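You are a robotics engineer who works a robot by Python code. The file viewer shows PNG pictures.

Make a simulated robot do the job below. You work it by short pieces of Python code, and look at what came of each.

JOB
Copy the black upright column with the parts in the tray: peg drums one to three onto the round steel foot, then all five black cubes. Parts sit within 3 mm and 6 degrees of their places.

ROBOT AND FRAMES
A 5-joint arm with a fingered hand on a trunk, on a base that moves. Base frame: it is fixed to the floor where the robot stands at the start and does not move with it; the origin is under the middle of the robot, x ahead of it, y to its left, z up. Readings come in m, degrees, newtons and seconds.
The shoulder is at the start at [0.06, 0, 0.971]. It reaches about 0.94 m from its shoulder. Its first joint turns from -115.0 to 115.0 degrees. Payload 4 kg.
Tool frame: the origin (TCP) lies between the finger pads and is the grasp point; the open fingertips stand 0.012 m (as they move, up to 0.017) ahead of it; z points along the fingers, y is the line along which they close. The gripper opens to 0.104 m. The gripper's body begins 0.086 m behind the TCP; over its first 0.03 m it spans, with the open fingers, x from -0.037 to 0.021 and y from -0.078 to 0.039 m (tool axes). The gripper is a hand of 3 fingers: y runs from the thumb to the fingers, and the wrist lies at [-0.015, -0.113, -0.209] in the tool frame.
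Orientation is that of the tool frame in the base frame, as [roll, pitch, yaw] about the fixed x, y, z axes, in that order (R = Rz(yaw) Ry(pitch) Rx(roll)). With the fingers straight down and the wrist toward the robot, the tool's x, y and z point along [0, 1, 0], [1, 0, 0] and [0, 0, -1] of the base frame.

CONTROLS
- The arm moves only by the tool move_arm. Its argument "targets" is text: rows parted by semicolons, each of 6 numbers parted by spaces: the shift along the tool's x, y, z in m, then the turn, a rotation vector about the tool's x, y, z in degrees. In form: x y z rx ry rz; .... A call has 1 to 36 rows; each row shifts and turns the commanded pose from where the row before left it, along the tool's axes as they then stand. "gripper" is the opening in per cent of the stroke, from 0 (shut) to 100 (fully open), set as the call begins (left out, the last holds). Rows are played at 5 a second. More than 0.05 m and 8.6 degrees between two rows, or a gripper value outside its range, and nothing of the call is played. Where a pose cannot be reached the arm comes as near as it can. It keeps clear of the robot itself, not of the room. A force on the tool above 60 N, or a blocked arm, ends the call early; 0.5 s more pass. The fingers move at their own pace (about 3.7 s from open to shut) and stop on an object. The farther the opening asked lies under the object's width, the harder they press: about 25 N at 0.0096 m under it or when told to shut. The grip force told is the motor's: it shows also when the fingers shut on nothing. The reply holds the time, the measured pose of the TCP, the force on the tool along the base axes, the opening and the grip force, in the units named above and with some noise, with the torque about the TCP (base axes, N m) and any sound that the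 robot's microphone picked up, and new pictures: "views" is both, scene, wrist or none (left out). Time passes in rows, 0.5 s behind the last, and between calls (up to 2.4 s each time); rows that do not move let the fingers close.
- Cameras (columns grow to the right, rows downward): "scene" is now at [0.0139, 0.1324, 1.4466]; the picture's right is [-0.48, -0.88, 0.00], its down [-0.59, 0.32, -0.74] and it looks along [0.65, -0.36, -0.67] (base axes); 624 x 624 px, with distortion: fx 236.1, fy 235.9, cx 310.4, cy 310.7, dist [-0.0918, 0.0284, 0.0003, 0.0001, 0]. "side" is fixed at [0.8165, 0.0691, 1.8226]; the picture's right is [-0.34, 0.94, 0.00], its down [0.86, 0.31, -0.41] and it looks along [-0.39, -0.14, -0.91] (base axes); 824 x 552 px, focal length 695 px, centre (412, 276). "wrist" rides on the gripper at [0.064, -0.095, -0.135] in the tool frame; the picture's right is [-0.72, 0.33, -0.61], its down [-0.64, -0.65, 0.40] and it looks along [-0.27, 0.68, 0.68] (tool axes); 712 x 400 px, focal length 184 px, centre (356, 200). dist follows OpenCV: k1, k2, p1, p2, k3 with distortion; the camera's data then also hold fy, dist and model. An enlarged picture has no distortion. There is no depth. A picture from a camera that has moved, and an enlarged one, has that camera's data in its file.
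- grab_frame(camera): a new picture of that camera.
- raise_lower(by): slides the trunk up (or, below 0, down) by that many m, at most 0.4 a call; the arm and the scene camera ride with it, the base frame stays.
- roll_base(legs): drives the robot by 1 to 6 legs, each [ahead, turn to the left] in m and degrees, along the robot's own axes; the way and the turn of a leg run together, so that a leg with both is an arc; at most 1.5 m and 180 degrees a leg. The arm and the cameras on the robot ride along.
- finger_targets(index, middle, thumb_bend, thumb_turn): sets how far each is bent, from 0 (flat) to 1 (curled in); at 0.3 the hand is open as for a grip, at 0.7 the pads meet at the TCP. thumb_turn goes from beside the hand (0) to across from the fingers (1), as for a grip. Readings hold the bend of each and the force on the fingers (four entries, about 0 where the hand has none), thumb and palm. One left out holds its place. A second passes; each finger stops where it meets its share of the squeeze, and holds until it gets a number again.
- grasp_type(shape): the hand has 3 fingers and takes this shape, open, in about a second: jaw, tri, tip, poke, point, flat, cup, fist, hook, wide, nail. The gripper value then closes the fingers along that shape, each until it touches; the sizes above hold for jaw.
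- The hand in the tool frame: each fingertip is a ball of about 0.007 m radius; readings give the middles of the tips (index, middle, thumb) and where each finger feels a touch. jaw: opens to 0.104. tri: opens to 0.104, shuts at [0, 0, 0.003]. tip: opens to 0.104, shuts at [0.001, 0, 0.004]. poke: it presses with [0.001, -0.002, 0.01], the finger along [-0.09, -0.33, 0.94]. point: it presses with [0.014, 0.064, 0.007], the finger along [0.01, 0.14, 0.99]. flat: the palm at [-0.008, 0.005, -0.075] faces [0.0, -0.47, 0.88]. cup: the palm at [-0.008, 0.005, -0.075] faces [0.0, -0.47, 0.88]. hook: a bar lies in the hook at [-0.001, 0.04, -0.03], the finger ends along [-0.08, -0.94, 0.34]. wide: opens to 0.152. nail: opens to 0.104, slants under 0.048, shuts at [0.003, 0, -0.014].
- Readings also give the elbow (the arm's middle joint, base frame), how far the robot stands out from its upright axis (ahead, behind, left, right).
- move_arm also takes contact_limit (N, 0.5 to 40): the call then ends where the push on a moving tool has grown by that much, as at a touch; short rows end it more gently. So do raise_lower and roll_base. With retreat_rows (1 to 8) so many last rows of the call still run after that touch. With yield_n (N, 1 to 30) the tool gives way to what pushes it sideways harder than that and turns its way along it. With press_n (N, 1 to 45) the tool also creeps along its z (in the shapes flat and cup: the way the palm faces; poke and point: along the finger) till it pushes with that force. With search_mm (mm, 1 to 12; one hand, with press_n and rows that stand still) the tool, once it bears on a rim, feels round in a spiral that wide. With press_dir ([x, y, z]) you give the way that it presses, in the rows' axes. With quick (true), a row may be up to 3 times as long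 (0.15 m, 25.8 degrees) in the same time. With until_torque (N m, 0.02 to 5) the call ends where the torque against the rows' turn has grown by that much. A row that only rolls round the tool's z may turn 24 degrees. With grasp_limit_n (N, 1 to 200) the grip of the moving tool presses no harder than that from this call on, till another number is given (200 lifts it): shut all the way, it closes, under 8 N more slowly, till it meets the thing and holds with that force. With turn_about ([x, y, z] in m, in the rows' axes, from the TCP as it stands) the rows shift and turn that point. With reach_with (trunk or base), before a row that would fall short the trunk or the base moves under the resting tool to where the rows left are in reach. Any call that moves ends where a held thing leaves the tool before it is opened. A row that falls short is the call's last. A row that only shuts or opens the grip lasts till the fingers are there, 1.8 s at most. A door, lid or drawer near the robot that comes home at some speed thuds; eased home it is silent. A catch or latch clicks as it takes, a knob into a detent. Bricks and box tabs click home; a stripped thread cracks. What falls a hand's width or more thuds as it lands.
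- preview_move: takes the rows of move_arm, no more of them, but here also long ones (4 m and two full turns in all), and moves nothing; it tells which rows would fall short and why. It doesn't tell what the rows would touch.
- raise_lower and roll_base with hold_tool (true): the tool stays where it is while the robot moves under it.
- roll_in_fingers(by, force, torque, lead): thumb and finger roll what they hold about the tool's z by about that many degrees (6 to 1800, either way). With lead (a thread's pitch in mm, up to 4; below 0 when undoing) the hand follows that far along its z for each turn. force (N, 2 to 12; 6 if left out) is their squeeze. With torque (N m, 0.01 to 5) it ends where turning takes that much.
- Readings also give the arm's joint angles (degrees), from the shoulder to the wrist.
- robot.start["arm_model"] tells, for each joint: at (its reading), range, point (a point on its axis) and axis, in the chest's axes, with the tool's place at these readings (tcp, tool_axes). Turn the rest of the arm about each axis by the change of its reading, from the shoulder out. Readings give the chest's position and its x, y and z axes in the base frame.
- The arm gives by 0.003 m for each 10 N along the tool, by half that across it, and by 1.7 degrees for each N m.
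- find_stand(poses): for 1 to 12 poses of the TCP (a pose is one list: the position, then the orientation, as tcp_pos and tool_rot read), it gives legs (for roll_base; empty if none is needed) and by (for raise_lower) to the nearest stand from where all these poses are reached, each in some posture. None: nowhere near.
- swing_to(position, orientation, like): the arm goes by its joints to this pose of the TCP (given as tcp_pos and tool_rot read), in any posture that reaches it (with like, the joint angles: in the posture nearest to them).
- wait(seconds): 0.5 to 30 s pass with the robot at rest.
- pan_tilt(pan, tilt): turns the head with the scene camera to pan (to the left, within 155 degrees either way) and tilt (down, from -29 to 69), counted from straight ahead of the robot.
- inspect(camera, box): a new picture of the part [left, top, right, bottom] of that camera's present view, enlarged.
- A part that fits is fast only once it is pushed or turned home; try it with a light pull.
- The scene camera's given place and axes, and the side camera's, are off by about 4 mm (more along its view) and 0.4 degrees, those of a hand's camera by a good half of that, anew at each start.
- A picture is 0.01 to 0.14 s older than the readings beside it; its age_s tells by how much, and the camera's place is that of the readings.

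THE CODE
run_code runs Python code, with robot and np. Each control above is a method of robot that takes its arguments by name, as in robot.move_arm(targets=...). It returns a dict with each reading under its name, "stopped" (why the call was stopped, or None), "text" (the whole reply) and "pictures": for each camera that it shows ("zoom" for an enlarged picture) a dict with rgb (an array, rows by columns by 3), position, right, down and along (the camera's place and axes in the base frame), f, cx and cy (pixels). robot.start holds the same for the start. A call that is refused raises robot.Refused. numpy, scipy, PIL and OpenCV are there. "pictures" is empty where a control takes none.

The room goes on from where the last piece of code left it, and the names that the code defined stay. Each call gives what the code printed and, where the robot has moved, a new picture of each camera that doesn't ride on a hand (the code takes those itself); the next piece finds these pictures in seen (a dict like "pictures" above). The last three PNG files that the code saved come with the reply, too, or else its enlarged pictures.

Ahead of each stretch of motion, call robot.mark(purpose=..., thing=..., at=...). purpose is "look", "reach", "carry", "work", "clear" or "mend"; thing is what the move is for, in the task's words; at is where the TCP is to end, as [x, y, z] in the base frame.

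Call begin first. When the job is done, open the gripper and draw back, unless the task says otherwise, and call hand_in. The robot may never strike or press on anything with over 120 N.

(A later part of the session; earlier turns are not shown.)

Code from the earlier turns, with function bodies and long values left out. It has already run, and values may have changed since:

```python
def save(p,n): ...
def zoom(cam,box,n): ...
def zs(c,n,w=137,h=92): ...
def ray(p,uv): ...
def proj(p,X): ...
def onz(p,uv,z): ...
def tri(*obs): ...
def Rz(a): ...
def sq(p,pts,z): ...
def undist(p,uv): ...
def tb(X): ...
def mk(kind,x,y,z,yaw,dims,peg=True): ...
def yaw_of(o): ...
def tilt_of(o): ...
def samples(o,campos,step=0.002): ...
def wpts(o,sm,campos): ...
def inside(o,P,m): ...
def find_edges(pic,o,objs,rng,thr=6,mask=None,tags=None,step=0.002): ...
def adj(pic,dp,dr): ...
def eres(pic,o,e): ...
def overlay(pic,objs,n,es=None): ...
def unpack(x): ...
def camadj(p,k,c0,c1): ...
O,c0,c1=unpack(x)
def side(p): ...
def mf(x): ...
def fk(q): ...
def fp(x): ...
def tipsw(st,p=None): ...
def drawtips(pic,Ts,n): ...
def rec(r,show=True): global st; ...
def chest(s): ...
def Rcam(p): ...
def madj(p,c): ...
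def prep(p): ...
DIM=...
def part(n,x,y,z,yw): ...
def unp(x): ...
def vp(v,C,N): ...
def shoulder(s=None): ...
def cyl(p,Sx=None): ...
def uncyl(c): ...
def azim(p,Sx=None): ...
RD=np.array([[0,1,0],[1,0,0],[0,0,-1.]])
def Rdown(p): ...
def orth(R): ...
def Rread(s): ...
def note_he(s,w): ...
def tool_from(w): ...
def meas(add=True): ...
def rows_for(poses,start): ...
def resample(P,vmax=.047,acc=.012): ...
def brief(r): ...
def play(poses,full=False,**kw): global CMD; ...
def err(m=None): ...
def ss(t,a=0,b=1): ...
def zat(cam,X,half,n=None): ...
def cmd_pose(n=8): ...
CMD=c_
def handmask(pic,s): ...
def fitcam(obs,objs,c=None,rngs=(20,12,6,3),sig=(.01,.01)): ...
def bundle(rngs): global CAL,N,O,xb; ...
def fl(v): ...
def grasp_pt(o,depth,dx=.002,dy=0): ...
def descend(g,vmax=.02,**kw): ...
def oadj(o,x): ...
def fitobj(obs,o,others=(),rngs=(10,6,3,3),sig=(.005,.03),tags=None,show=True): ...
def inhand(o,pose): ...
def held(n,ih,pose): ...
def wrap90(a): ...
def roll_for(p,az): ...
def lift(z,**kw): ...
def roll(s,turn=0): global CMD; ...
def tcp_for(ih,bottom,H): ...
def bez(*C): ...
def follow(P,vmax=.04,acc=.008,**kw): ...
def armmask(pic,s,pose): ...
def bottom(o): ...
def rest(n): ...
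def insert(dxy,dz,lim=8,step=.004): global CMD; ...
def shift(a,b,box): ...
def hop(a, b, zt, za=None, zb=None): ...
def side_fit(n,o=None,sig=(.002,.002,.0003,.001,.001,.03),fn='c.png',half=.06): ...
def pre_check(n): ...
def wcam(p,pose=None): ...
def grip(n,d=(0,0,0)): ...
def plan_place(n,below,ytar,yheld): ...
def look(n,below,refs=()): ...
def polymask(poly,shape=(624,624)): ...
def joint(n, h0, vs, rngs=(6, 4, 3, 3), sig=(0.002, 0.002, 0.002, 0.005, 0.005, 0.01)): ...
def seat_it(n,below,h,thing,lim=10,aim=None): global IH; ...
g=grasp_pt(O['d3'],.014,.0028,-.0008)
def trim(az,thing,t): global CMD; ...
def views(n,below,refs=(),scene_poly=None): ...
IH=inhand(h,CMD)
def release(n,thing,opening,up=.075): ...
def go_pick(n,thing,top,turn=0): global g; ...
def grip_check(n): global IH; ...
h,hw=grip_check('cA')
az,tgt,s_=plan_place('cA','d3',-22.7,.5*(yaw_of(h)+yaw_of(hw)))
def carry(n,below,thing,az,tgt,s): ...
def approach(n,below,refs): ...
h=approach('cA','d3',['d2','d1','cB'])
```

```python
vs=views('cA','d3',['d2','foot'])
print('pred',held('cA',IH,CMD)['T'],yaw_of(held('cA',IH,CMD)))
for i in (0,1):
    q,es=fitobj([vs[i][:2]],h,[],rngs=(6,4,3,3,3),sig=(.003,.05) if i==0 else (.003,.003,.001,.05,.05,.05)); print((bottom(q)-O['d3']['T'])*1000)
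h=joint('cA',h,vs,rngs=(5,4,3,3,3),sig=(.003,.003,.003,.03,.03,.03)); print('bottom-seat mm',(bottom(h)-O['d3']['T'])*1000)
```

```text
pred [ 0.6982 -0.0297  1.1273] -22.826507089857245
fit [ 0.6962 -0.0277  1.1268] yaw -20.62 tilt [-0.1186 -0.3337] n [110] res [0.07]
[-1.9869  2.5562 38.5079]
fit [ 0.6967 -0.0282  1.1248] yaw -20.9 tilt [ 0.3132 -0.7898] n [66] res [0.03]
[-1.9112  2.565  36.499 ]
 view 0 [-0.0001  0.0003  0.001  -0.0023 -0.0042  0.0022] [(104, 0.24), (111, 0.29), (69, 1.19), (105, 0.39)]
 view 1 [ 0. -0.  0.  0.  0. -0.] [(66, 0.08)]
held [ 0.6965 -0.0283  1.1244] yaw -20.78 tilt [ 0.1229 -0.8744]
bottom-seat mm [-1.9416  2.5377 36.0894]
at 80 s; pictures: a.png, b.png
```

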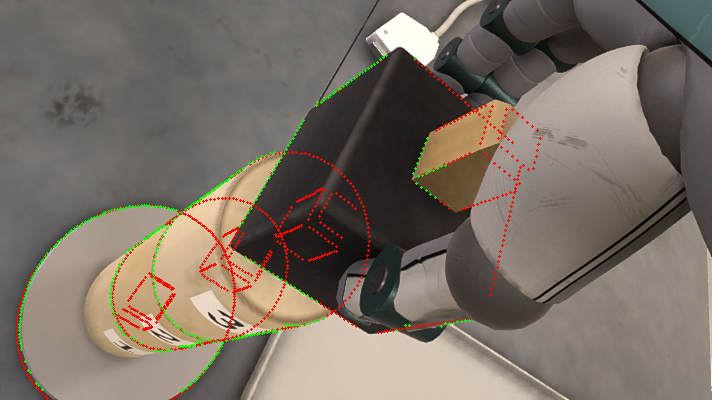

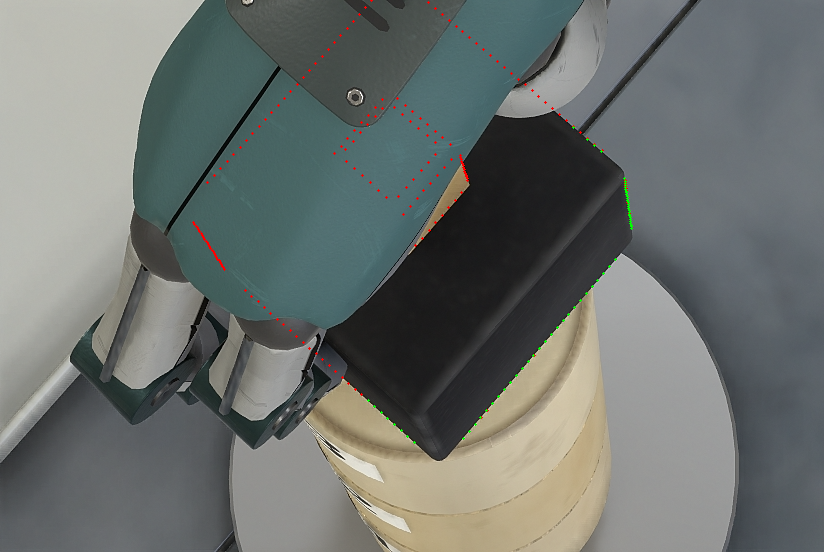

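```python
SIG=(.003,.003,.002,.02,.02,.04)
def measure(n,below,refs):
    h=joint(n,held(n,IH,CMD),views(n,below,refs),rngs=(12,8,5,4,3,3),sig=SIG); dd=bottom(h)-O[below]['T']
    print('bottom-seat mm',dd*1000,'yaw below',round(yaw_of(O[below]),2)); return h,dd
IH=inhand(h,CMD); t=tcp_for(IH,O['d3']['T'],.06); p=np.r_[t[:2],CMD[0][2]-.001]
robot.mark(purpose='carry',thing='first black cube',at=fl(t))
r=play([(p,Rdown(p))]*2)
h,dd=measure('cA','d3',['foot'])
if np.hypot(*dd[:2])<.0015 and abs(yaw_of(h)-yaw_of(O['d3']))<2.6:
    r=seat_it('cA','d3',h,'first black cube',lim=6)
    zat('wrist',CMD[0]-[0,0,.035],.07,'c.png')
```

```text
{'stopped': None, 't': 80.8, 'tcp_pos': [0.7035, -0.031, 1.1116], 'tool_rot': [-179.8, -0.1, 66.6], 'ft_force': [0.2, 0.9, -0.2], 'wrist_torque': [0.03, -0.01, 0.0], 'opening': 0.0481, 'finger_force': 24.9, 'finger forces': [15.3, 8.4, 0.1, 0.1, 23.8, 0.0], 'joint angles': [70.5, 11.6, 0.0, 80.1, 0.0, 51.5, 0.2], 'chest position': [0.1305, 0.1377, 0.9719]}
 view 0 [-0.0003  0.0002  0.0004 -0.0029 -0.0035  0.0005] [(106, 0.32), (114, 0.37), (113, 0.54)]
 view 1 [-0. -0.  0.  0. -0.  0.] [(67, 0.1)]
held [ 0.6981 -0.0305  1.1239] yaw -21.05 tilt [ 0.1351 -0.8217]
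bottom-seat mm [-0.3412  0.3571 35.53  ] yaw below -23.1
shift mm [  0.3405  -0.3588 -35.53  ]
t: 83.7
tcp_pos: [0.7031, -0.0324, 1.076]
tool_rot: [-180.0, 0.0, 66.7]
ft_force: [-0.9, 2.1, 0.9]
wrist_torque: [0.02, -0.01, 0.02]
opening: 0.0479
finger_force: 24.7
shape: jaw
bend: [0.53, 0.53, 0.5, 1.0]
finger forces: [15.3, 8.4, 0.1, 0.0, 24.1, 0.1]
fingertips: [[0.0061, 0.0285, 0.0039], [-0.0109, 0.0301, 0.0037], [-0.0002, -0.0391, 0.0034]]
touch: [[0.006, 0.0242, 0.0038], [-0.0109, 0.0251, 0.0042], [-0.0004, -0.0343, 0.0025]]
joint angles: [70.7, 11.6, 0.0, 86.1, 0.0, 45.4, 0.1]
elbow: [0.266, 0.1412, 1.2931]
joints allow a turn about the tool's z of: [0.0, 0.0]
trunk travel left (down, up): [-0.484, 0.506]
robot x, y, heading: [0.128, 0.1333, 47.3]
stands out: [0.306, 0.286, 0.326, 0.604]
chest position: [0.1304, 0.1379, 0.9719]
chest axes: [[0.6775, 0.7355, 0.0], [-0.7355, 0.6775, -0.0002], [-0.0001, 0.0001, 1.0]]
head pan, tilt: [-28.9, 42.3]
stopped in row 11: the force on the tool changed by as much as was asked; the commanded pose now lies on the row's line, as far along as the tool got
cmd now [ 0.704  -0.0319  1.0769] went down 0.03546149840829238 of 0.0405300054108969
left to go mm 0.06850700260452314
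at 84 s; pictures: scene, side, a.png, b.png, c.png
```

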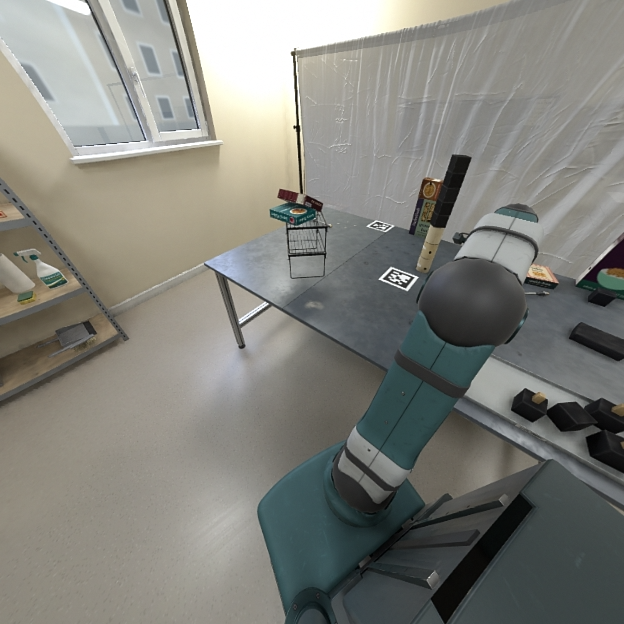

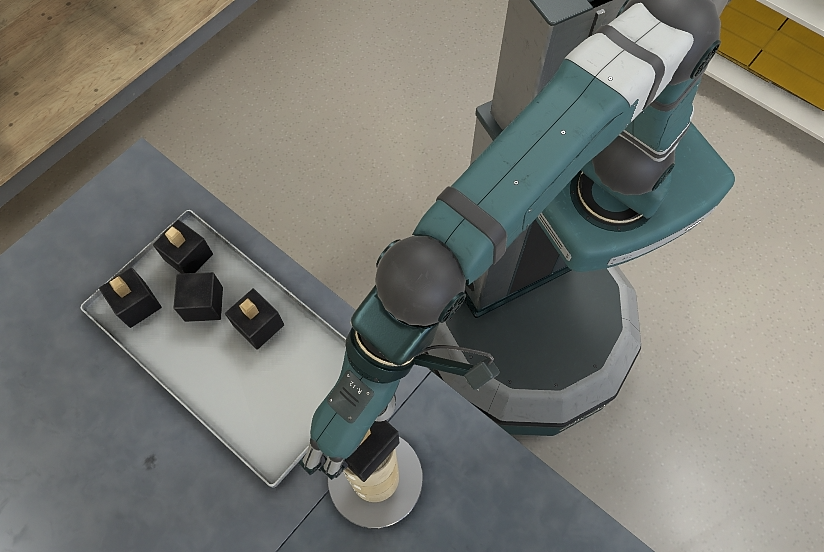

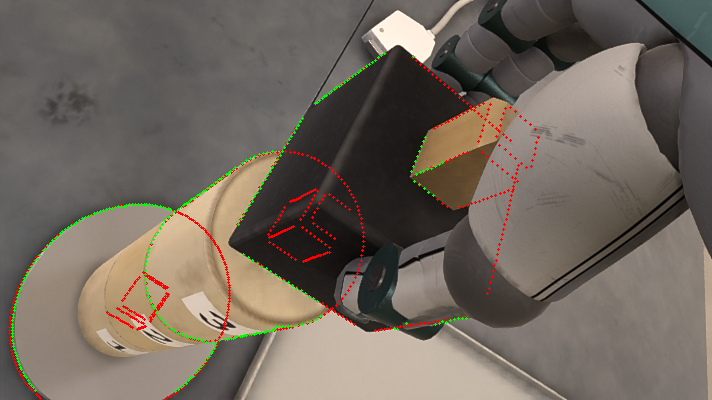

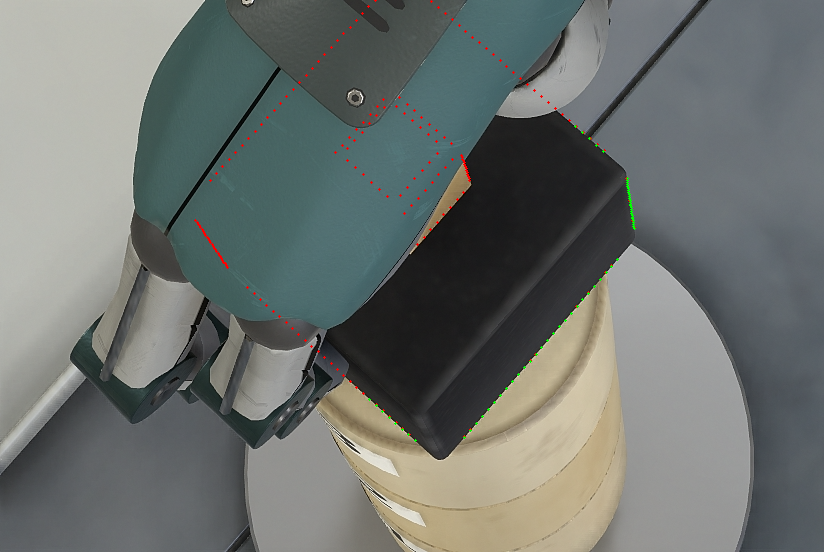

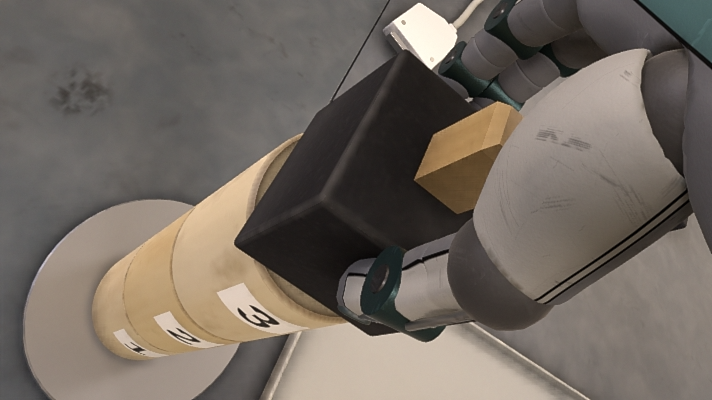

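```python
O['cA']=part('cA',*O['d3']['T'][:2],O['foot']['T'][2]+.315,-21.1)
release('cA','first black cube',84)
def go_pick(n,thing,top):
    global g
    az=yaw_of(O[n])-.5; g=O[n]['T']-[0,0,.014]+Rz(az)@RD@[.002,-.0025,0]
    robot.mark(purpose='reach',thing=thing,at=fl(g))
    s=roll_for(g,az); print('roll',s); r=roll(s); assert r['stopped'] is None
    print('azimuth',azim(g),'wanted',az,'r',cyl(g)[1])
    O[top]=side_fit(top); print('top - foot mm',(O[top]['T']-O['foot']['T'])*1000)
    assert abs(azim(g)-az)<2.5
    g=grasp_pt(O[n],.014,.002,-.0025); a=CMD[0]
    poses=[(q,Rdown(q)) for q in resample(bez(a,np.r_[g[:2],(a[2]+g[2]+.065)/2+.02],g+[0,0,.065])+[g],.042,.007)]
    pv=robot.preview_move(targets=rows_for(poses,CMD))['text']; assert pv.startswith('every row'),pv
    r=play(poses); print(st['fingertips'])
    pre_check(n)
go_pick('cB','second black cube','cA')
```

```text
{'stopped': None, 't': 85.1, 'tcp_pos': [0.7032, -0.0327, 1.0755], 'tool_rot': [180.0, -0.1, 66.4], 'ft_force': [-0.3, 0.3, 0.3], 'wrist_torque': [-0.02, -0.02, -0.01], 'opening': 0.0852, 'finger_force': 0.1, 'finger forces': [0.0, 0.0, 0.0, 0.0, 0.0, 0.0], 'joint angles': [70.7, 11.6, 0.0, 86.1, 0.0, 45.3, 0.1], 'chest position': [0.1305, 0.1377, 0.9719]}
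{'stopped': None, 't': 86.9, 'tcp_pos': [0.7027, -0.0315, 1.1522], 'tool_rot': [-179.8, -0.1, 66.5], 'ft_force': [0.6, -0.1, -0.9], 'wrist_torque': [0.01, -0.05, 0.0], 'opening': 0.0849, 'finger_force': 0.0, 'finger forces': [0.0, 0.0, 0.0, 0.0, 0.0, 0.0], 'joint angles': [70.6, 12.7, 0.0, 72.4, 0.0, 58.0, 0.2], 'chest position': [0.1305, 0.1377, 0.9719]}
roll -0.3069103795797666
{'stopped': None, 't': 89.2, 'tcp_pos': [0.4932, -0.262, 1.1522], 'tool_rot': [-180.0, 0.0, 66.6], 'ft_force': [0.4, 0.9, -0.6], 'wrist_torque': [-0.05, 0.01, 0.0], 'opening': 0.0849, 'finger_force': 0.2, 'finger forces': [0.0, 0.1, 0.1, 0.1, 0.0, 0.1], 'joint angles': [70.6, 12.6, 0.0, 72.5, 0.0, 57.9, 0.2], 'chest position': [-0.0806, -0.0933, 0.9716]}
rolled [-0.3129 -0.0012 -0.0003] heading 47.24915590648279 cmd-pred mm [-0.7567  1.756   0.819 ] [0.0295 0.0774 0.067 ]
azimuth -24.06516110422124 wanted -24.62813186667658 r 0.6253061397478318
fit [ 0.6985 -0.0307  1.0878] yaw -22.56 tilt [-0.0067 -0.0132] n [221] res [0.13]
top - foot mm [ -0.2948  -0.6179 315.0276]
{'stopped': None, 't': 92.6, 'tcp_pos': [0.5381, -0.2887, 0.81], 'tool_rot': [-179.8, 0.0, 65.9], 'ft_force': [0.1, -1.1, -0.1], 'wrist_torque': [-0.03, -0.04, 0.0], 'opening': 0.0849, 'finger_force': 0.1, 'finger forces': [0.0, 0.1, 0.0, 0.0, 0.0, 0.0], 'joint angles': [71.3, 34.9, 0.0, 96.9, 0.0, 11.3, 0.0], 'chest position': [-0.0803, -0.0931, 0.9716]}
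[[0.0062, 0.0506, 0.0039], [-0.0111, 0.0508, 0.0037], [0.0001, -0.0518, 0.0032]]
fit [ 0.5378 -0.2935  0.8264] yaw -23.82 tilt [-0.0059 -0.004 ] n [89] res [0.03]
seen-map (tool axes) mm [-0.4556 -0.507  -1.4206] in tool [ -2.4635   1.9866 -15.4206]
at 93 s; pictures: scene, side, c.png, a.png, b.png
```

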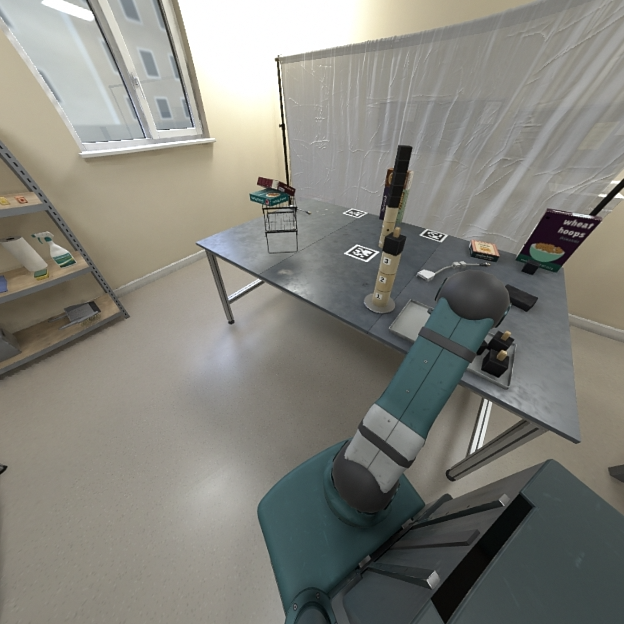

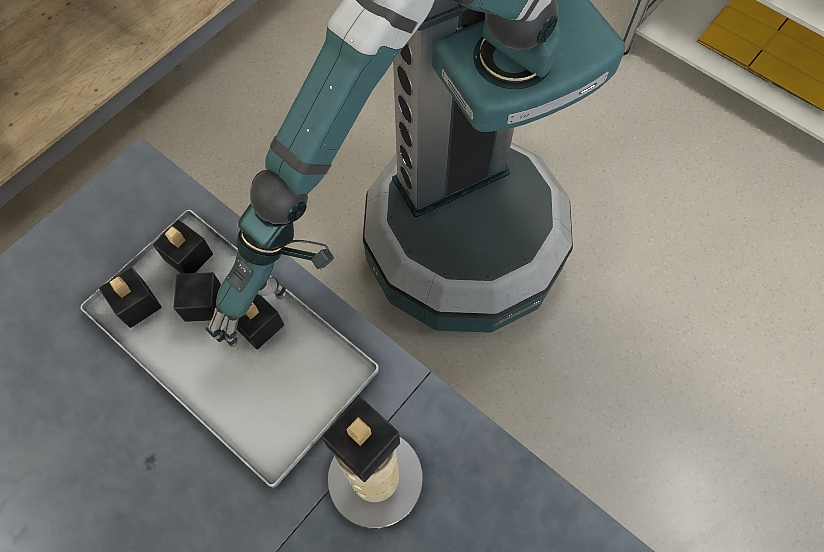

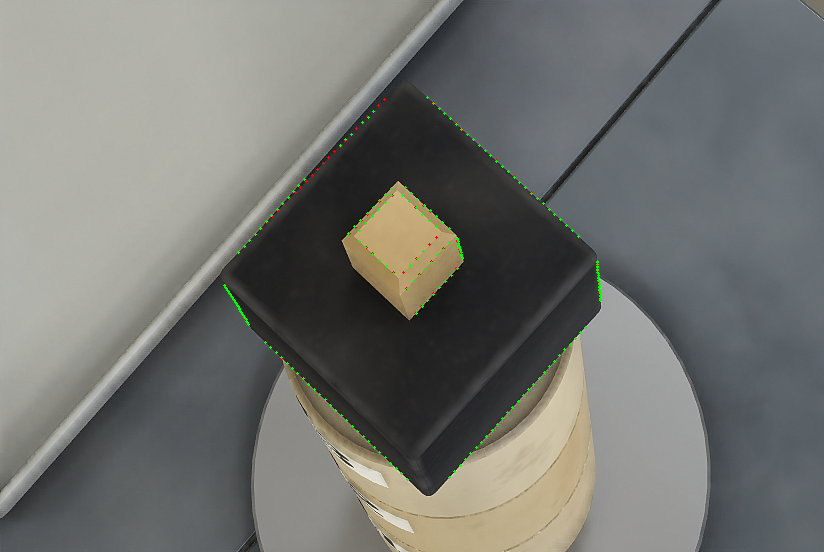

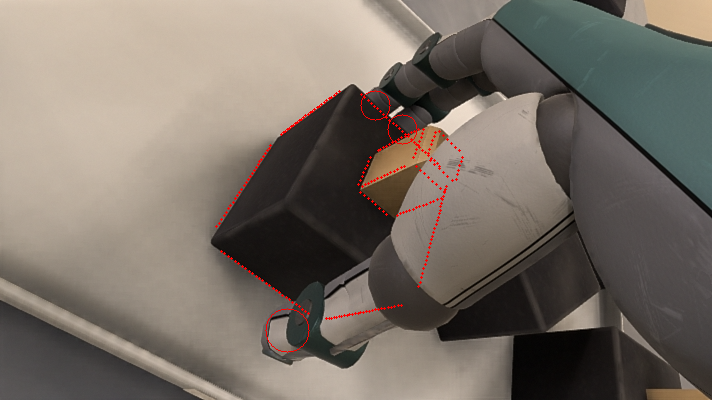

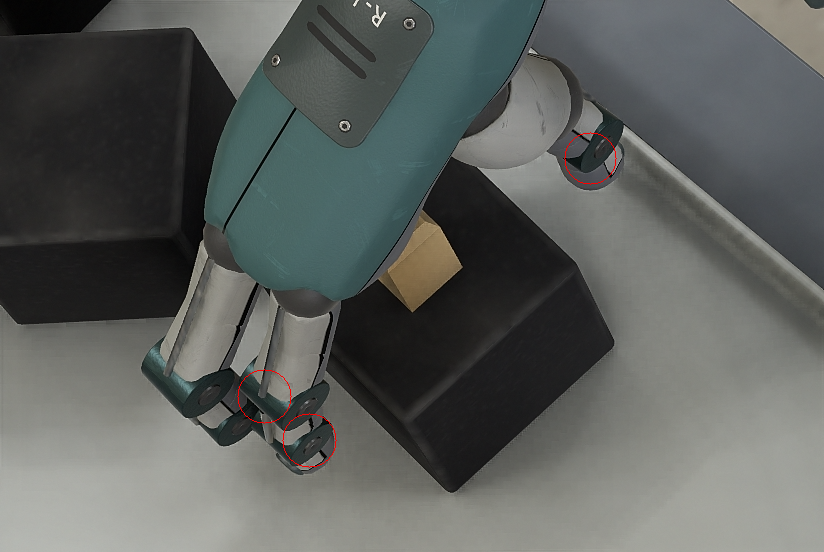

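```python
robot.mark(purpose='reach',thing='second black cube',at=fl(g))
h,hw=grip('cB'); assert st['finger forces'][4]>18
def inair(n):
    global IH
    h0=held(n,IH,CMD); Wn=wcam(zat('wrist',CMD[0]-[0,0,.015],.065))
    hw,e1=fitobj([(Wn,handmask(Wn,st))],h0,[],rngs=(12,8,5,3,3),sig=(.003,.04)); overlay(Wn,[hw],'a.png',e1)
    try:
        zn=madj(zat('side',h0['T']-[0,0,.02],.06),CAL['side'])
        h,e2=fitobj([(zn,armmask(zn,st,CMD))],hw,[],rngs=(12,8,5,3,3),sig=(.003,.003,.0005,.005,.005,.02)); overlay(zn,[h],'b.png',e2)
        if len(e2[0][1])<30 or np.linalg.norm(h['T']-hw['T'])>.004: h=hw
    except Exception as e: print('side',e); h=hw
    IH=inhand(h,CMD); return h
def carry(n,below,thing,ytar,y0):
    global az,tgt
    az,tgt,s=plan_place(n,below,ytar,y0)
    robot.mark(purpose='carry',thing=thing,at=fl(tgt))
    hov=tgt+[0,0,.056]-chest(st)[1][:,0]*s; a=CMD[0]
    P=[a]+bez(a+[0,0,.06],np.r_[a[:2],hov[2]-.01],np.r_[a[:2]*.8+hov[:2]*.2,hov[2]],hov)
    ztop=O[below]['T'][2]+.032; cl=9
    for p in P:
        for off,zlow,rad in(((0,0,0),-.046,.045),((.064,-.095,0),.10,.04),((0,.05,0),-.015,.03),((0,-.05,0),-.015,.02)):
            if p[2]+zlow<ztop+.012: cl=min(cl,np.linalg.norm((p+Rdown(p)@off-O[below]['T'])[:2])-rad-.043)
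    print('clearance',cl); assert cl>.025
    poses=[(q,Rdown(q)) for q in resample(P,.045,.007)]
    pv=robot.preview_move(targets=rows_for(poses,CMD))['text']; assert pv.startswith('every row'),pv
    r=play(poses); assert r['stopped'] is None
    h=inair(n); assert bottom(h)[2]>ztop+.012
    az,tgt,s=plan_place(n,below,ytar,y0+wrap90(yaw_of(h)-y0) if False else ytar+wrap90(yaw_of(h)-ytar))
    r=roll(s); assert r['stopped'] is None
    print('azimuth at target',azim(tgt),'wanted',az)
def approach(n,below,refs):
    t=tcp_for(IH,O[below]['T'],.06); print('off mm',(t-CMD[0])*1000)
    r=descend(t+[0,0,.041],.01); assert r['stopped'] is None
    return measure(n,below,refs)
carry('cB','cA','second black cube',-22.4,yaw_of(h))
if abs(azim(tgt)-az)<1.3: h,dd=approach('cB','cA',['d3','foot'])
```

```text
{'stopped': None, 't': 94.5, 'tcp_pos': [0.5382, -0.2887, 0.8102], 'tool_rot': [-179.9, 0.0, 65.9], 'ft_force': [0.7, 0.2, 0.8], 'wrist_torque': [0.01, 0.0, 0.0], 'opening': 0.0514, 'finger_force': 25.3, 'finger forces': [15.9, 8.3, 0.0, 0.0, 24.1, 0.1], 'joint angles': [71.3, 34.9, 0.0, 96.9, 0.0, 11.4, 0.0], 'chest position': [-0.0804, -0.0931, 0.9716]}
[[0.0061, 0.0341, 0.0035], [-0.011, 0.0348, 0.0044], [0.0005, -0.0338, 0.0036]] [[0.0058, 0.03, 0.0043], [-0.011, 0.0296, 0.0039], [0.0001, -0.0293, 0.0037]]
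map [ 0.5385 -0.2933  0.825 ] -24.13 azimuth -24.090882866307044
fit [ 0.5361 -0.2929  0.8267] yaw -23.56 tilt [-0.1767  0.1082] n [108] res [0.08]
fit [ 0.5371 -0.293   0.825 ] yaw -23.84 tilt [-0.02   -0.0005] n [98] res [0.2]
in hand [-0.0023  0.0011 -0.014 ] [-0.0026  0.0002 -0.0157]
azimuth -22.646223239825094 target [ 0.6983 -0.0281  1.1339] roll 0.30720804849886996
clearance 0.1922471456253243
{'stopped': None, 't': 98.1, 'tcp_pos': [0.4926, -0.2536, 1.1888], 'tool_rot': [179.9, 0.1, 67.4], 'ft_force': [-0.9, 0.0, -0.4], 'wrist_torque': [-0.01, 0.03, 0.0], 'opening': 0.0496, 'finger_force': 25.0, 'finger forces': [15.9, 8.4, 0.0, 0.1, 24.6, 0.1], 'joint angles': [69.9, 13.6, 0.0, 65.2, 0.0, 64.1, -0.1], 'chest position': [-0.0803, -0.0931, 0.9716]}
fit [ 0.4888 -0.256   1.2054] yaw -21.97 tilt [-0.2856  0.5311] n [107] res [0.08]
fit [ 0.4914 -0.2565  1.2049] yaw -22.07 tilt [-0.1969  0.3983] n [154] res [0.13]
azimuth -22.983843194235234 target [ 0.6967 -0.0275  1.1328] roll 0.31070112085737966
{'stopped': None, 't': 100.5, 'tcp_pos': [0.7033, -0.0262, 1.1891], 'tool_rot': [-180.0, 0.0, 67.2], 'ft_force': [0.3, -1.1, -0.7], 'wrist_torque': [0.01, -0.05, 0.01], 'opening': 0.0483, 'finger_force': 24.8, 'finger forces': [15.9, 8.7, 0.1, 0.1, 24.5, 0.0], 'joint angles': [69.9, 13.7, 0.0, 65.1, 0.0, 64.2, -0.1], 'chest position': [0.1298, 0.1375, 0.971]}
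rolled [ 0.3119  0.0023 -0.0006] heading 47.05451841233821 cmd-pred mm [ 3.8024 -2.1209 -1.0584] [-0.0359 -0.0523 -0.0489]
azimuth at target -23.173713457321657 wanted -22.983843194235234
off mm [ -6.3397  -0.2601 -55.4639]
{'stopped': None, 't': 101.6, 'tcp_pos': [0.6969, -0.0289, 1.1741], 'tool_rot': [180.0, 0.1, 66.8], 'ft_force': [0.0, 0.7, 0.2], 'wrist_torque': [0.01, 0.01, 0.02], 'opening': 0.0483, 'finger_force': 25.0, 'finger forces': [15.8, 8.2, 0.0, 0.1, 24.0, 0.1], 'joint angles': [70.2, 11.9, 0.0, 69.8, 0.0, 61.3, 0.1], 'chest position': [0.1298, 0.1376, 0.971]}
 view 0 [ 0.0012  0.0003  0.0012 -0.0034 -0.0037  0.0014] [(108, 0.3), (112, 0.16), (99, 0.18), (123, 0.5)]
 view 1 [ 0. -0.  0.  0.  0. -0.] [(65, 0.09)]
held [ 0.6959 -0.0317  1.1877] yaw -21.7 tilt [-0.1867 -0.2737]
bottom-seat mm [-2.3579 -0.792  39.9084] yaw below -22.56
at 102 s; pictures: scene, side, a.png, b.png
```

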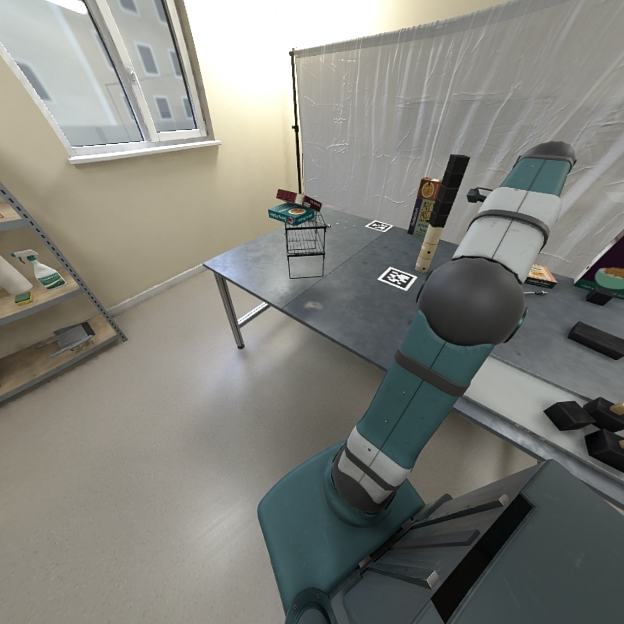

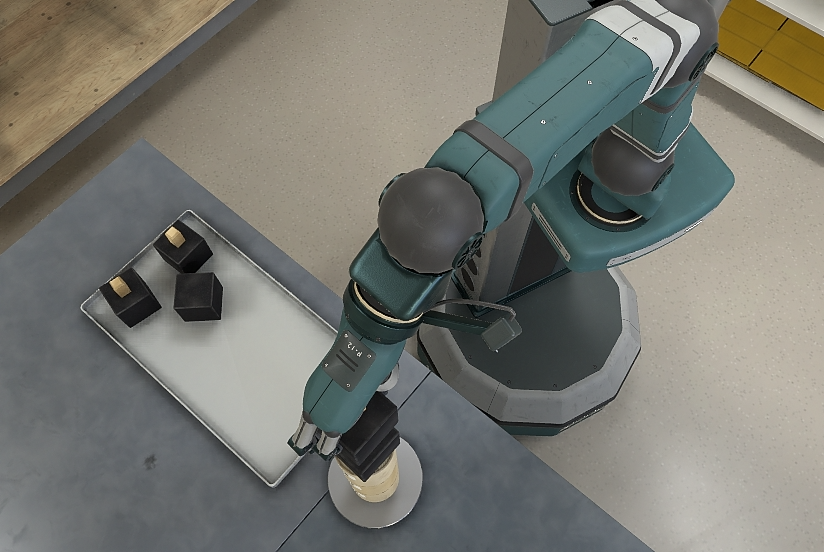

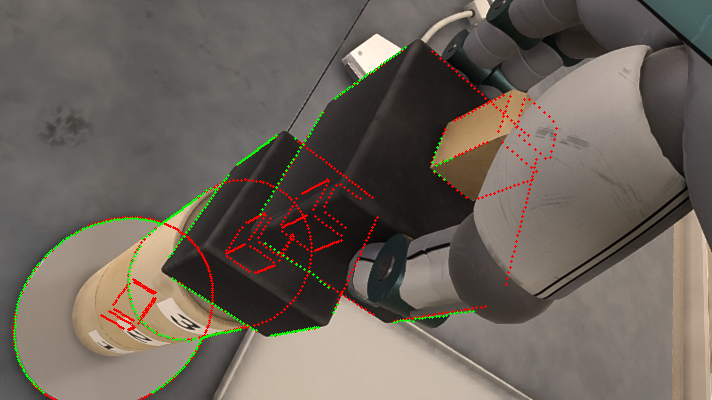

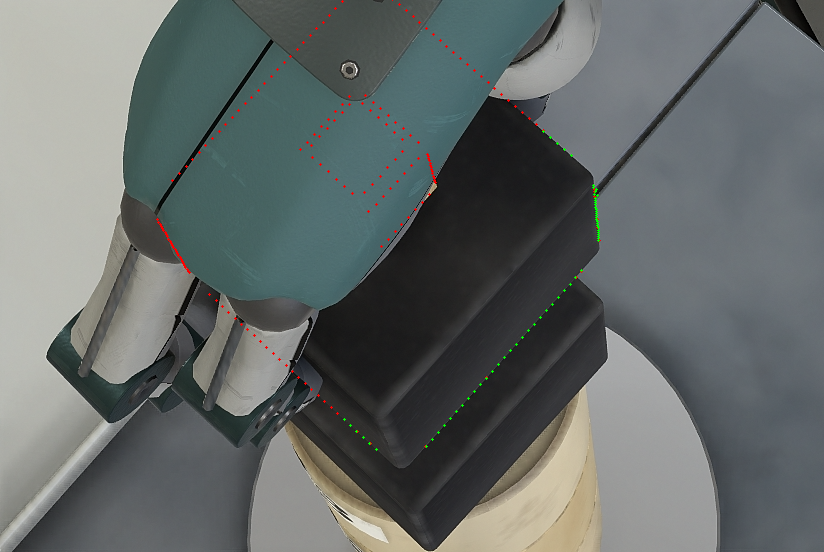

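```python
def aim_for(below):
    d=(O['foot']['T']-O[below]['T'])[:2]; return O[below]['T'][:2]+d*min(.5,.0003/np.linalg.norm(d))
def finish(n,below,refs,thing,h,dd):
    global IH
    if np.hypot(*dd[:2])>.0014:
        IH=inhand(h,CMD); t=tcp_for(IH,O[below]['T'],.06); p=t+[0,0,.036]
        robot.mark(purpose='carry',thing=thing,at=fl(t))
        r=play([(q,Rdown(q)) for q in((p+CMD[0])/2,p)])
        h,dd=measure(n,below,refs)
    assert np.hypot(*dd[:2])<.0015 and abs(wrap90(yaw_of(h)-yaw_of(O[below])))<2.3
    r=seat_it(n,below,h,thing,lim=6,aim=aim_for(below))
    zat('wrist',CMD[0]-[0,0,.035],.07,'c.png'); return h
h=finish('cB','cA',['d3','foot'],'second black cube',h,dd)
```

```text
{'stopped': None, 't': 102.3, 'tcp_pos': [0.7001, -0.0254, 1.1696], 'tool_rot': [-179.9, -0.3, 66.9], 'ft_force': [-0.1, 0.2, -0.5], 'wrist_torque': [-0.03, -0.01, 0.03], 'opening': 0.0483, 'finger_force': 24.9, 'finger forces': [15.8, 8.3, 0.0, 0.1, 24.1, 0.0], 'joint angles': [70.0, 12.1, 0.0, 70.2, 0.0, 60.7, 0.3], 'chest position': [0.1299, 0.1376, 0.971]}
 view 0 [ 0.0003 -0.0005  0.0013 -0.0018 -0.005   0.0026] [(108, 0.23), (111, 0.14), (100, 0.19), (119, 0.56)]
 view 1 [ 0. -0.  0.  0.  0. -0.] [(65, 0.11)]
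held [ 0.6991 -0.0296  1.1838] yaw -21.6 tilt [-0.2338 -0.4109]
bottom-seat mm [ 0.832   1.506  35.9197] yaw below -22.56
Traceback (most recent call last):
  File "code50", line 14, in <module>
    h=finish('cB','cA',['d3','foot'],'second black cube',h,dd)
  File "code50", line 11, in finish
    assert np.hypot(*dd[:2])<.0015 and abs(wrap90(yaw_of(h)-yaw_of(O[below])))<2.3
           ^^^^^^^^^^^^^^^^^^^^^^^^^^^^^^^^^^^^^^^^^^^^^^^^^^^^^^^^^^^^^^^^^^^^^^^
AssertionError
at 102 s; pictures: scene, side, a.png, b.png
```

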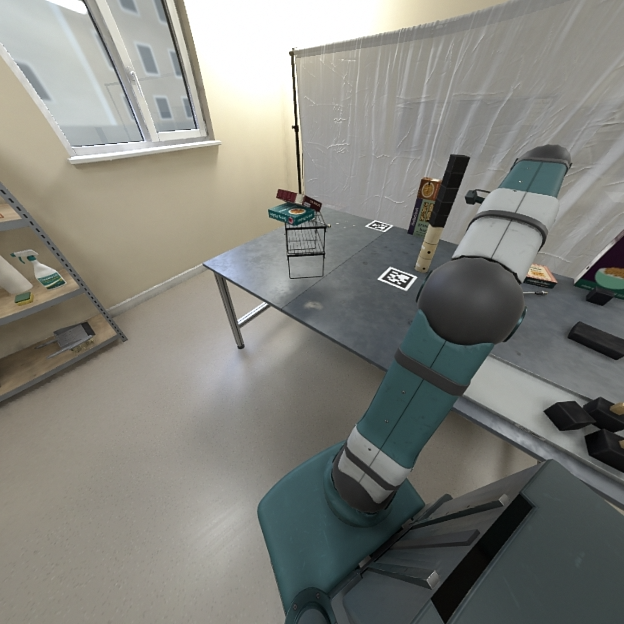

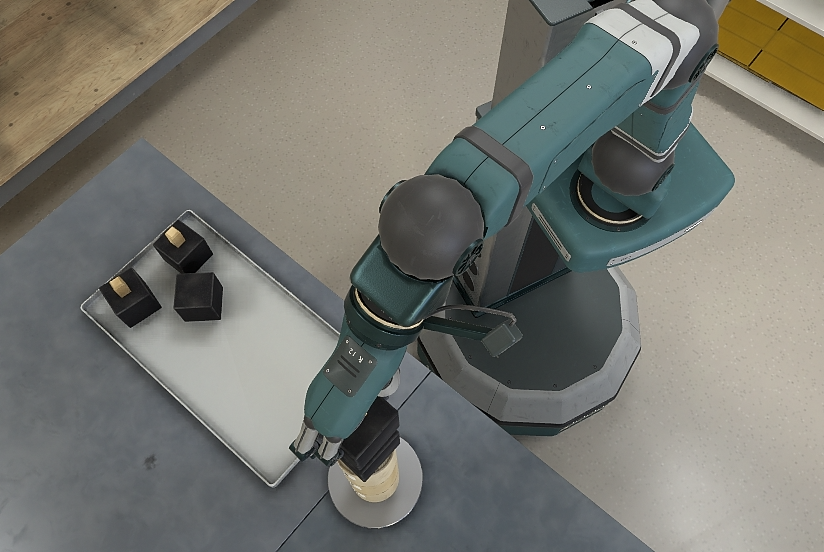

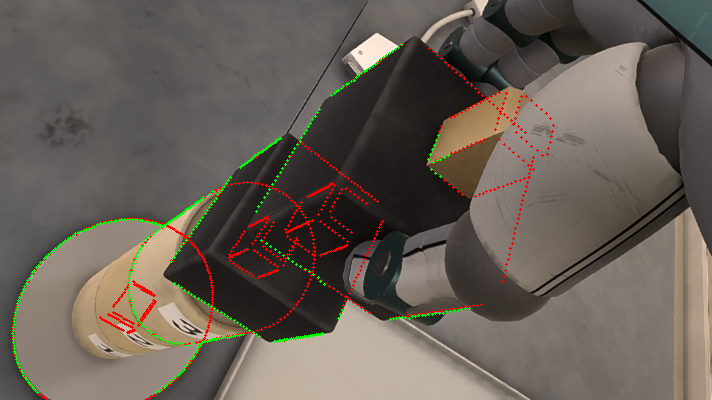

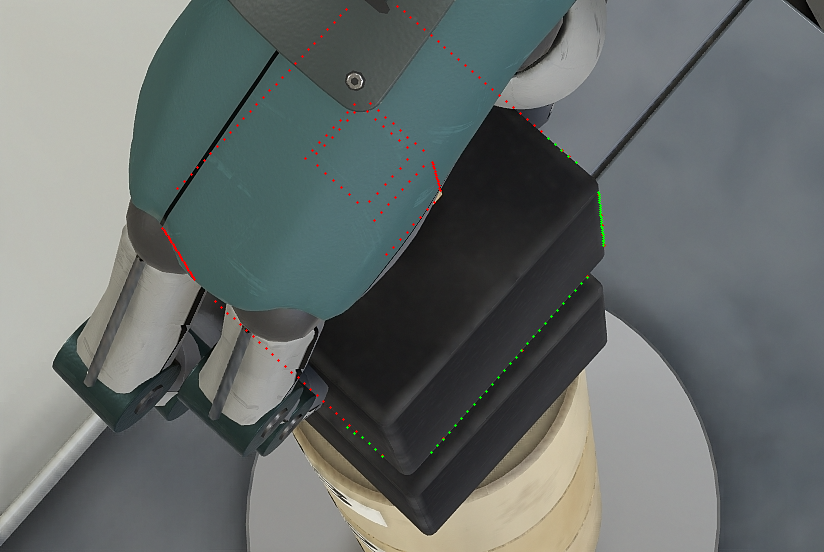

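```python
h,dd=measure('cB','cA',['d3','foot'])
hh=oadj(h,np.r_[-.45*dd[:2],0,0,0,0])
r=seat_it('cB','cA',hh,'second black cube',lim=6,aim=aim_for('cA'))
h,dd=measure('cB','cA',['d3','foot'])
zat('wrist',CMD[0]-[0,0,.035],.07,'c.png');
```

```text
view 0 [ 0.0003 -0.0005  0.0012 -0.0018 -0.005   0.0026] [(108, 0.23), (111, 0.15), (100, 0.19), (119, 0.56)]
 view 1 [ 0. -0.  0.  0.  0. -0.] [(65, 0.11)]
held [ 0.6991 -0.0296  1.1838] yaw -21.6 tilt [-0.2406 -0.4104]
bottom-seat mm [ 0.8383  1.507  35.9314] yaw below -22.56
shift mm [ -0.3281  -0.5583 -35.9314]
t: 105.3
tcp_pos: [0.6984, -0.0269, 1.1343]
tool_rot: [-179.9, -0.2, 66.8]
ft_force: [-0.1, -0.9, 2.1]
wrist_torque: [-0.01, 0.01, 0.01]
opening: 0.0492
finger_force: 24.9
shape: jaw
bend: [0.49, 0.49, 0.54, 1.0]
finger forces: [16.2, 8.3, 0.1, 0.1, 24.1, 0.0]
fingertips: [[0.0061, 0.0341, 0.0035], [-0.011, 0.0348, 0.0044], [-0.0003, -0.0336, 0.0024]]
touch: [[0.0065, 0.0301, 0.0041], [-0.0113, 0.0299, 0.0045], [0.0001, -0.0287, 0.0036]]
joint angles: [70.1, 10.7, 0.0, 77.9, 0.0, 54.5, 0.2]
elbow: [0.2651, 0.1421, 1.2995]
joints allow a turn about the tool's z of: [0.0, 0.0]
trunk travel left (down, up): [-0.484, 0.506]
robot x, y, heading: [0.1344, 0.1356, 46.9]
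stands out: [0.308, 0.286, 0.326, 0.597]
chest position: [0.1299, 0.1376, 0.971]
chest axes: [[0.6812, 0.7321, 0.0], [-0.7321, 0.6812, 0.0], [0.0, 0.0, 1.0]]
head pan, tilt: [-28.9, 42.3]
stopped in row 11: the force on the tool changed by as much as was asked; the commanded pose now lies on the row's line, as far along as the tool got
cmd now [ 0.6985 -0.027   1.1344] went down 0.03554871598909548 of 0.04093142418437156
left to go mm 0.38270819527608246
 view 0 [ 0.0016 -0.0001  0.0008 -0.0028 -0.0051  0.0012] [(109, 0.66), (105, 0.36), (102, 0.33), (118, 0.7)]
 view 1 [ 0.  0. -0. -0.  0. -0.] [(64, 0.22)]
held [ 0.6975 -0.0302  1.1491] yaw -22.46 tilt [-0.789  -0.5915]
bottom-seat mm [-0.2203  1.1182  1.2236] yaw below -22.56
at 105 s; pictures: scene, side, a.png, b.png, c.png
```

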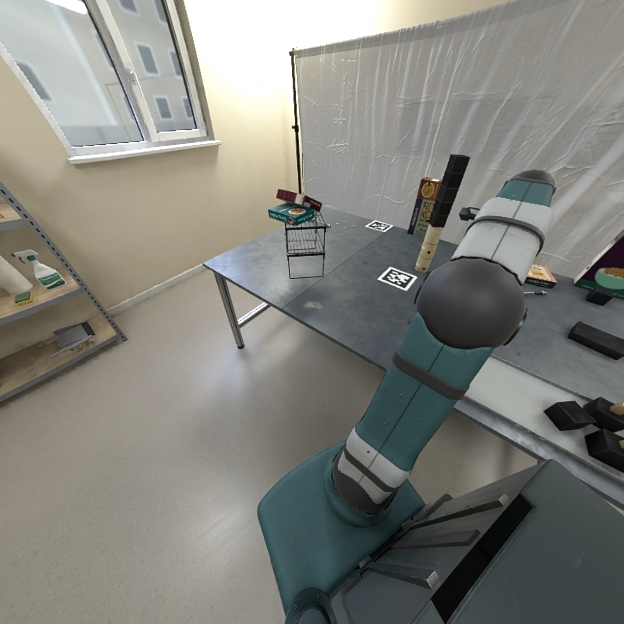

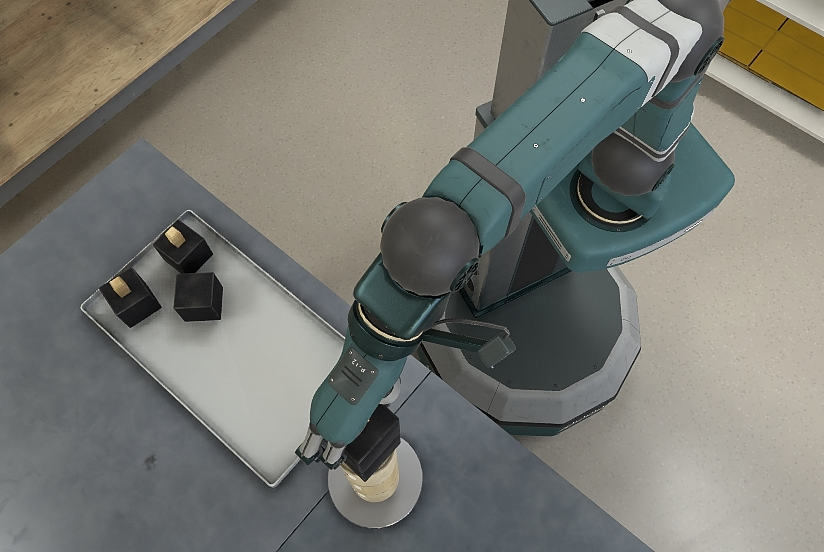

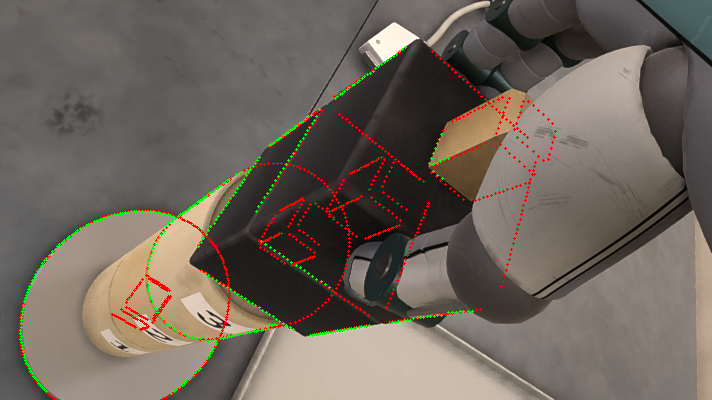

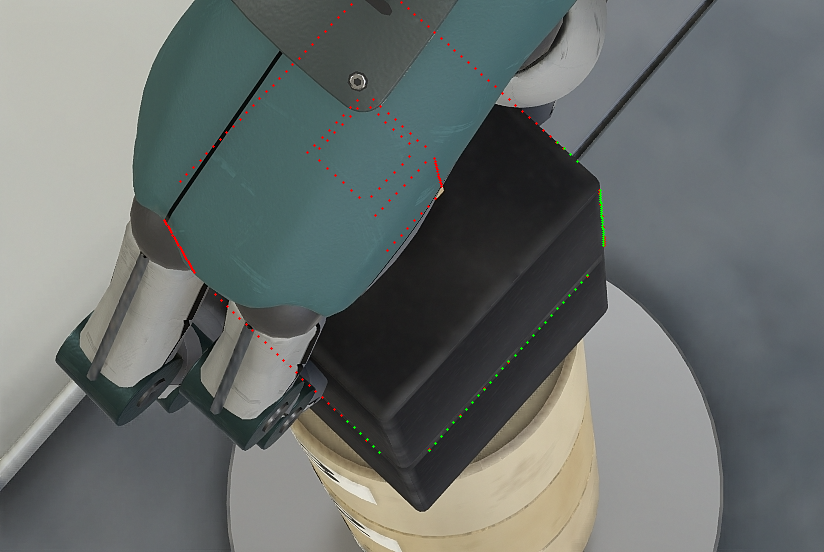

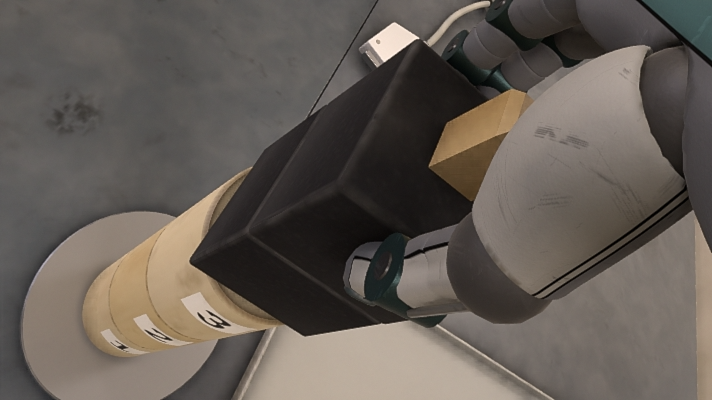

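```python
def release_up(n,thing,opening,up=.075):
    global CMD
    ease=max(0,(st['ft_force'][2]-.5)*.0006) if st['ft_force'][2]>3.5 else 0
    p=CMD[0]+[0,0,ease]
    robot.mark(purpose='clear',thing=thing,at=fl(p+[0,0,up]))
    r=play([(p,CMD[1])]*(4 if ease else 1),gripper=opening)
    assert r['stopped'] is None and r['finger_force']<2 and r['opening']>.075
    r=rec(robot.raise_lower(by=up),False); brief(r); assert r['stopped'] is None
    CMD=cmd_pose(); print(CMD[0]); assert CMD[0][2]>O[n]['T'][2]+.052
O['cB']=part('cB',*O['cA']['T'][:2],O['foot']['T'][2]+.375,-22.2)
release_up('cB','second black cube',84)
go_pick('cD','third black cube','cB')
```

```text
{'stopped': None, 't': 106.5, 'tcp_pos': [0.6984, -0.0268, 1.1338], 'tool_rot': [-179.9, -0.2, 66.8], 'ft_force': [0.0, 0.7, 0.6], 'wrist_torque': [0.02, 0.01, -0.03], 'opening': 0.0894, 'finger_force': 0.1, 'finger forces': [0.1, 0.0, 0.0, 0.0, 0.0, 0.0], 'joint angles': [70.1, 10.6, 0.0, 78.0, 0.0, 54.4, 0.2], 'chest position': [0.1299, 0.1376, 0.971]}
{'stopped': None, 't': 108.0, 'tcp_pos': [0.6985, -0.0273, 1.2081], 'tool_rot': [-179.9, -0.2, 66.8], 'ft_force': [-0.8, 0.1, 0.2], 'wrist_torque': [0.0, -0.02, -0.02], 'opening': 0.0879, 'finger_force': 0.1, 'finger forces': [0.0, 0.1, 0.1, 0.0, 0.0, 0.0], 'joint angles': [70.1, 10.7, 0.0, 78.1, 0.0, 54.3, 0.2], 'chest position': [0.1308, 0.1364, 1.0464]}
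[ 0.699  -0.0276  1.2096]
roll -0.36900671639999266
{'stopped': None, 't': 110.4, 'tcp_pos': [0.4459, -0.299, 1.209], 'tool_rot': [179.9, -0.2, 66.7], 'ft_force': [0.2, 0.6, -0.7], 'wrist_torque': [-0.02, -0.01, 0.01], 'opening': 0.0879, 'finger_force': 0.0, 'finger forces': [0.0, 0.0, 0.0, 0.1, 0.0, 0.0], 'joint angles': [70.1, 10.7, 0.0, 78.0, 0.0, 54.3, 0.2], 'chest position': [-0.122, -0.133, 1.0449]}
rolled [-0.3694  0.0016 -0.0015] heading 46.90037962037963 cmd-pred mm [-0.5161 -1.3941  1.1629] [-0.0083  0.1129  0.1002]
azimuth -32.88673938571516 wanted -32.899874430709 r 0.7673350854007185
fit [ 0.6978 -0.0304  1.1481] yaw -22.59 tilt [-0.0699 -0.0386] n [226] res [0.22]
top - foot mm [ -0.9923  -0.4023 375.314 ]
{'stopped': None, 't': 114.5, 'tcp_pos': [0.5694, -0.4928, 0.8106], 'tool_rot': [-179.7, -0.1, 56.9], 'ft_force': [-0.2, -0.5, -0.1], 'wrist_torque': [-0.02, 0.01, -0.01], 'opening': 0.0879, 'finger_force': 0.0, 'finger forces': [0.0, 0.0, 0.1, 0.0, 0.0, 0.0], 'joint angles': [79.8, 64.8, 0.0, 53.8, 0.0, 24.6, 0.2], 'chest position': [-0.1224, -0.1335, 1.0449]}
[[0.006, 0.0507, 0.0044], [-0.0105, 0.0507, 0.0039], [0.0002, -0.0519, 0.0031]]
fit [ 0.5741 -0.4963  0.8256] yaw -32.05 tilt [-0.0004  0.0051] n [91] res [0.07]
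seen-map (tool axes) mm [ 0.8497  1.5335 -0.5812] in tool [ -1.1568   4.0283 -14.5812]
at 114 s; pictures: scene, side, c.png, a.png, b.png
```

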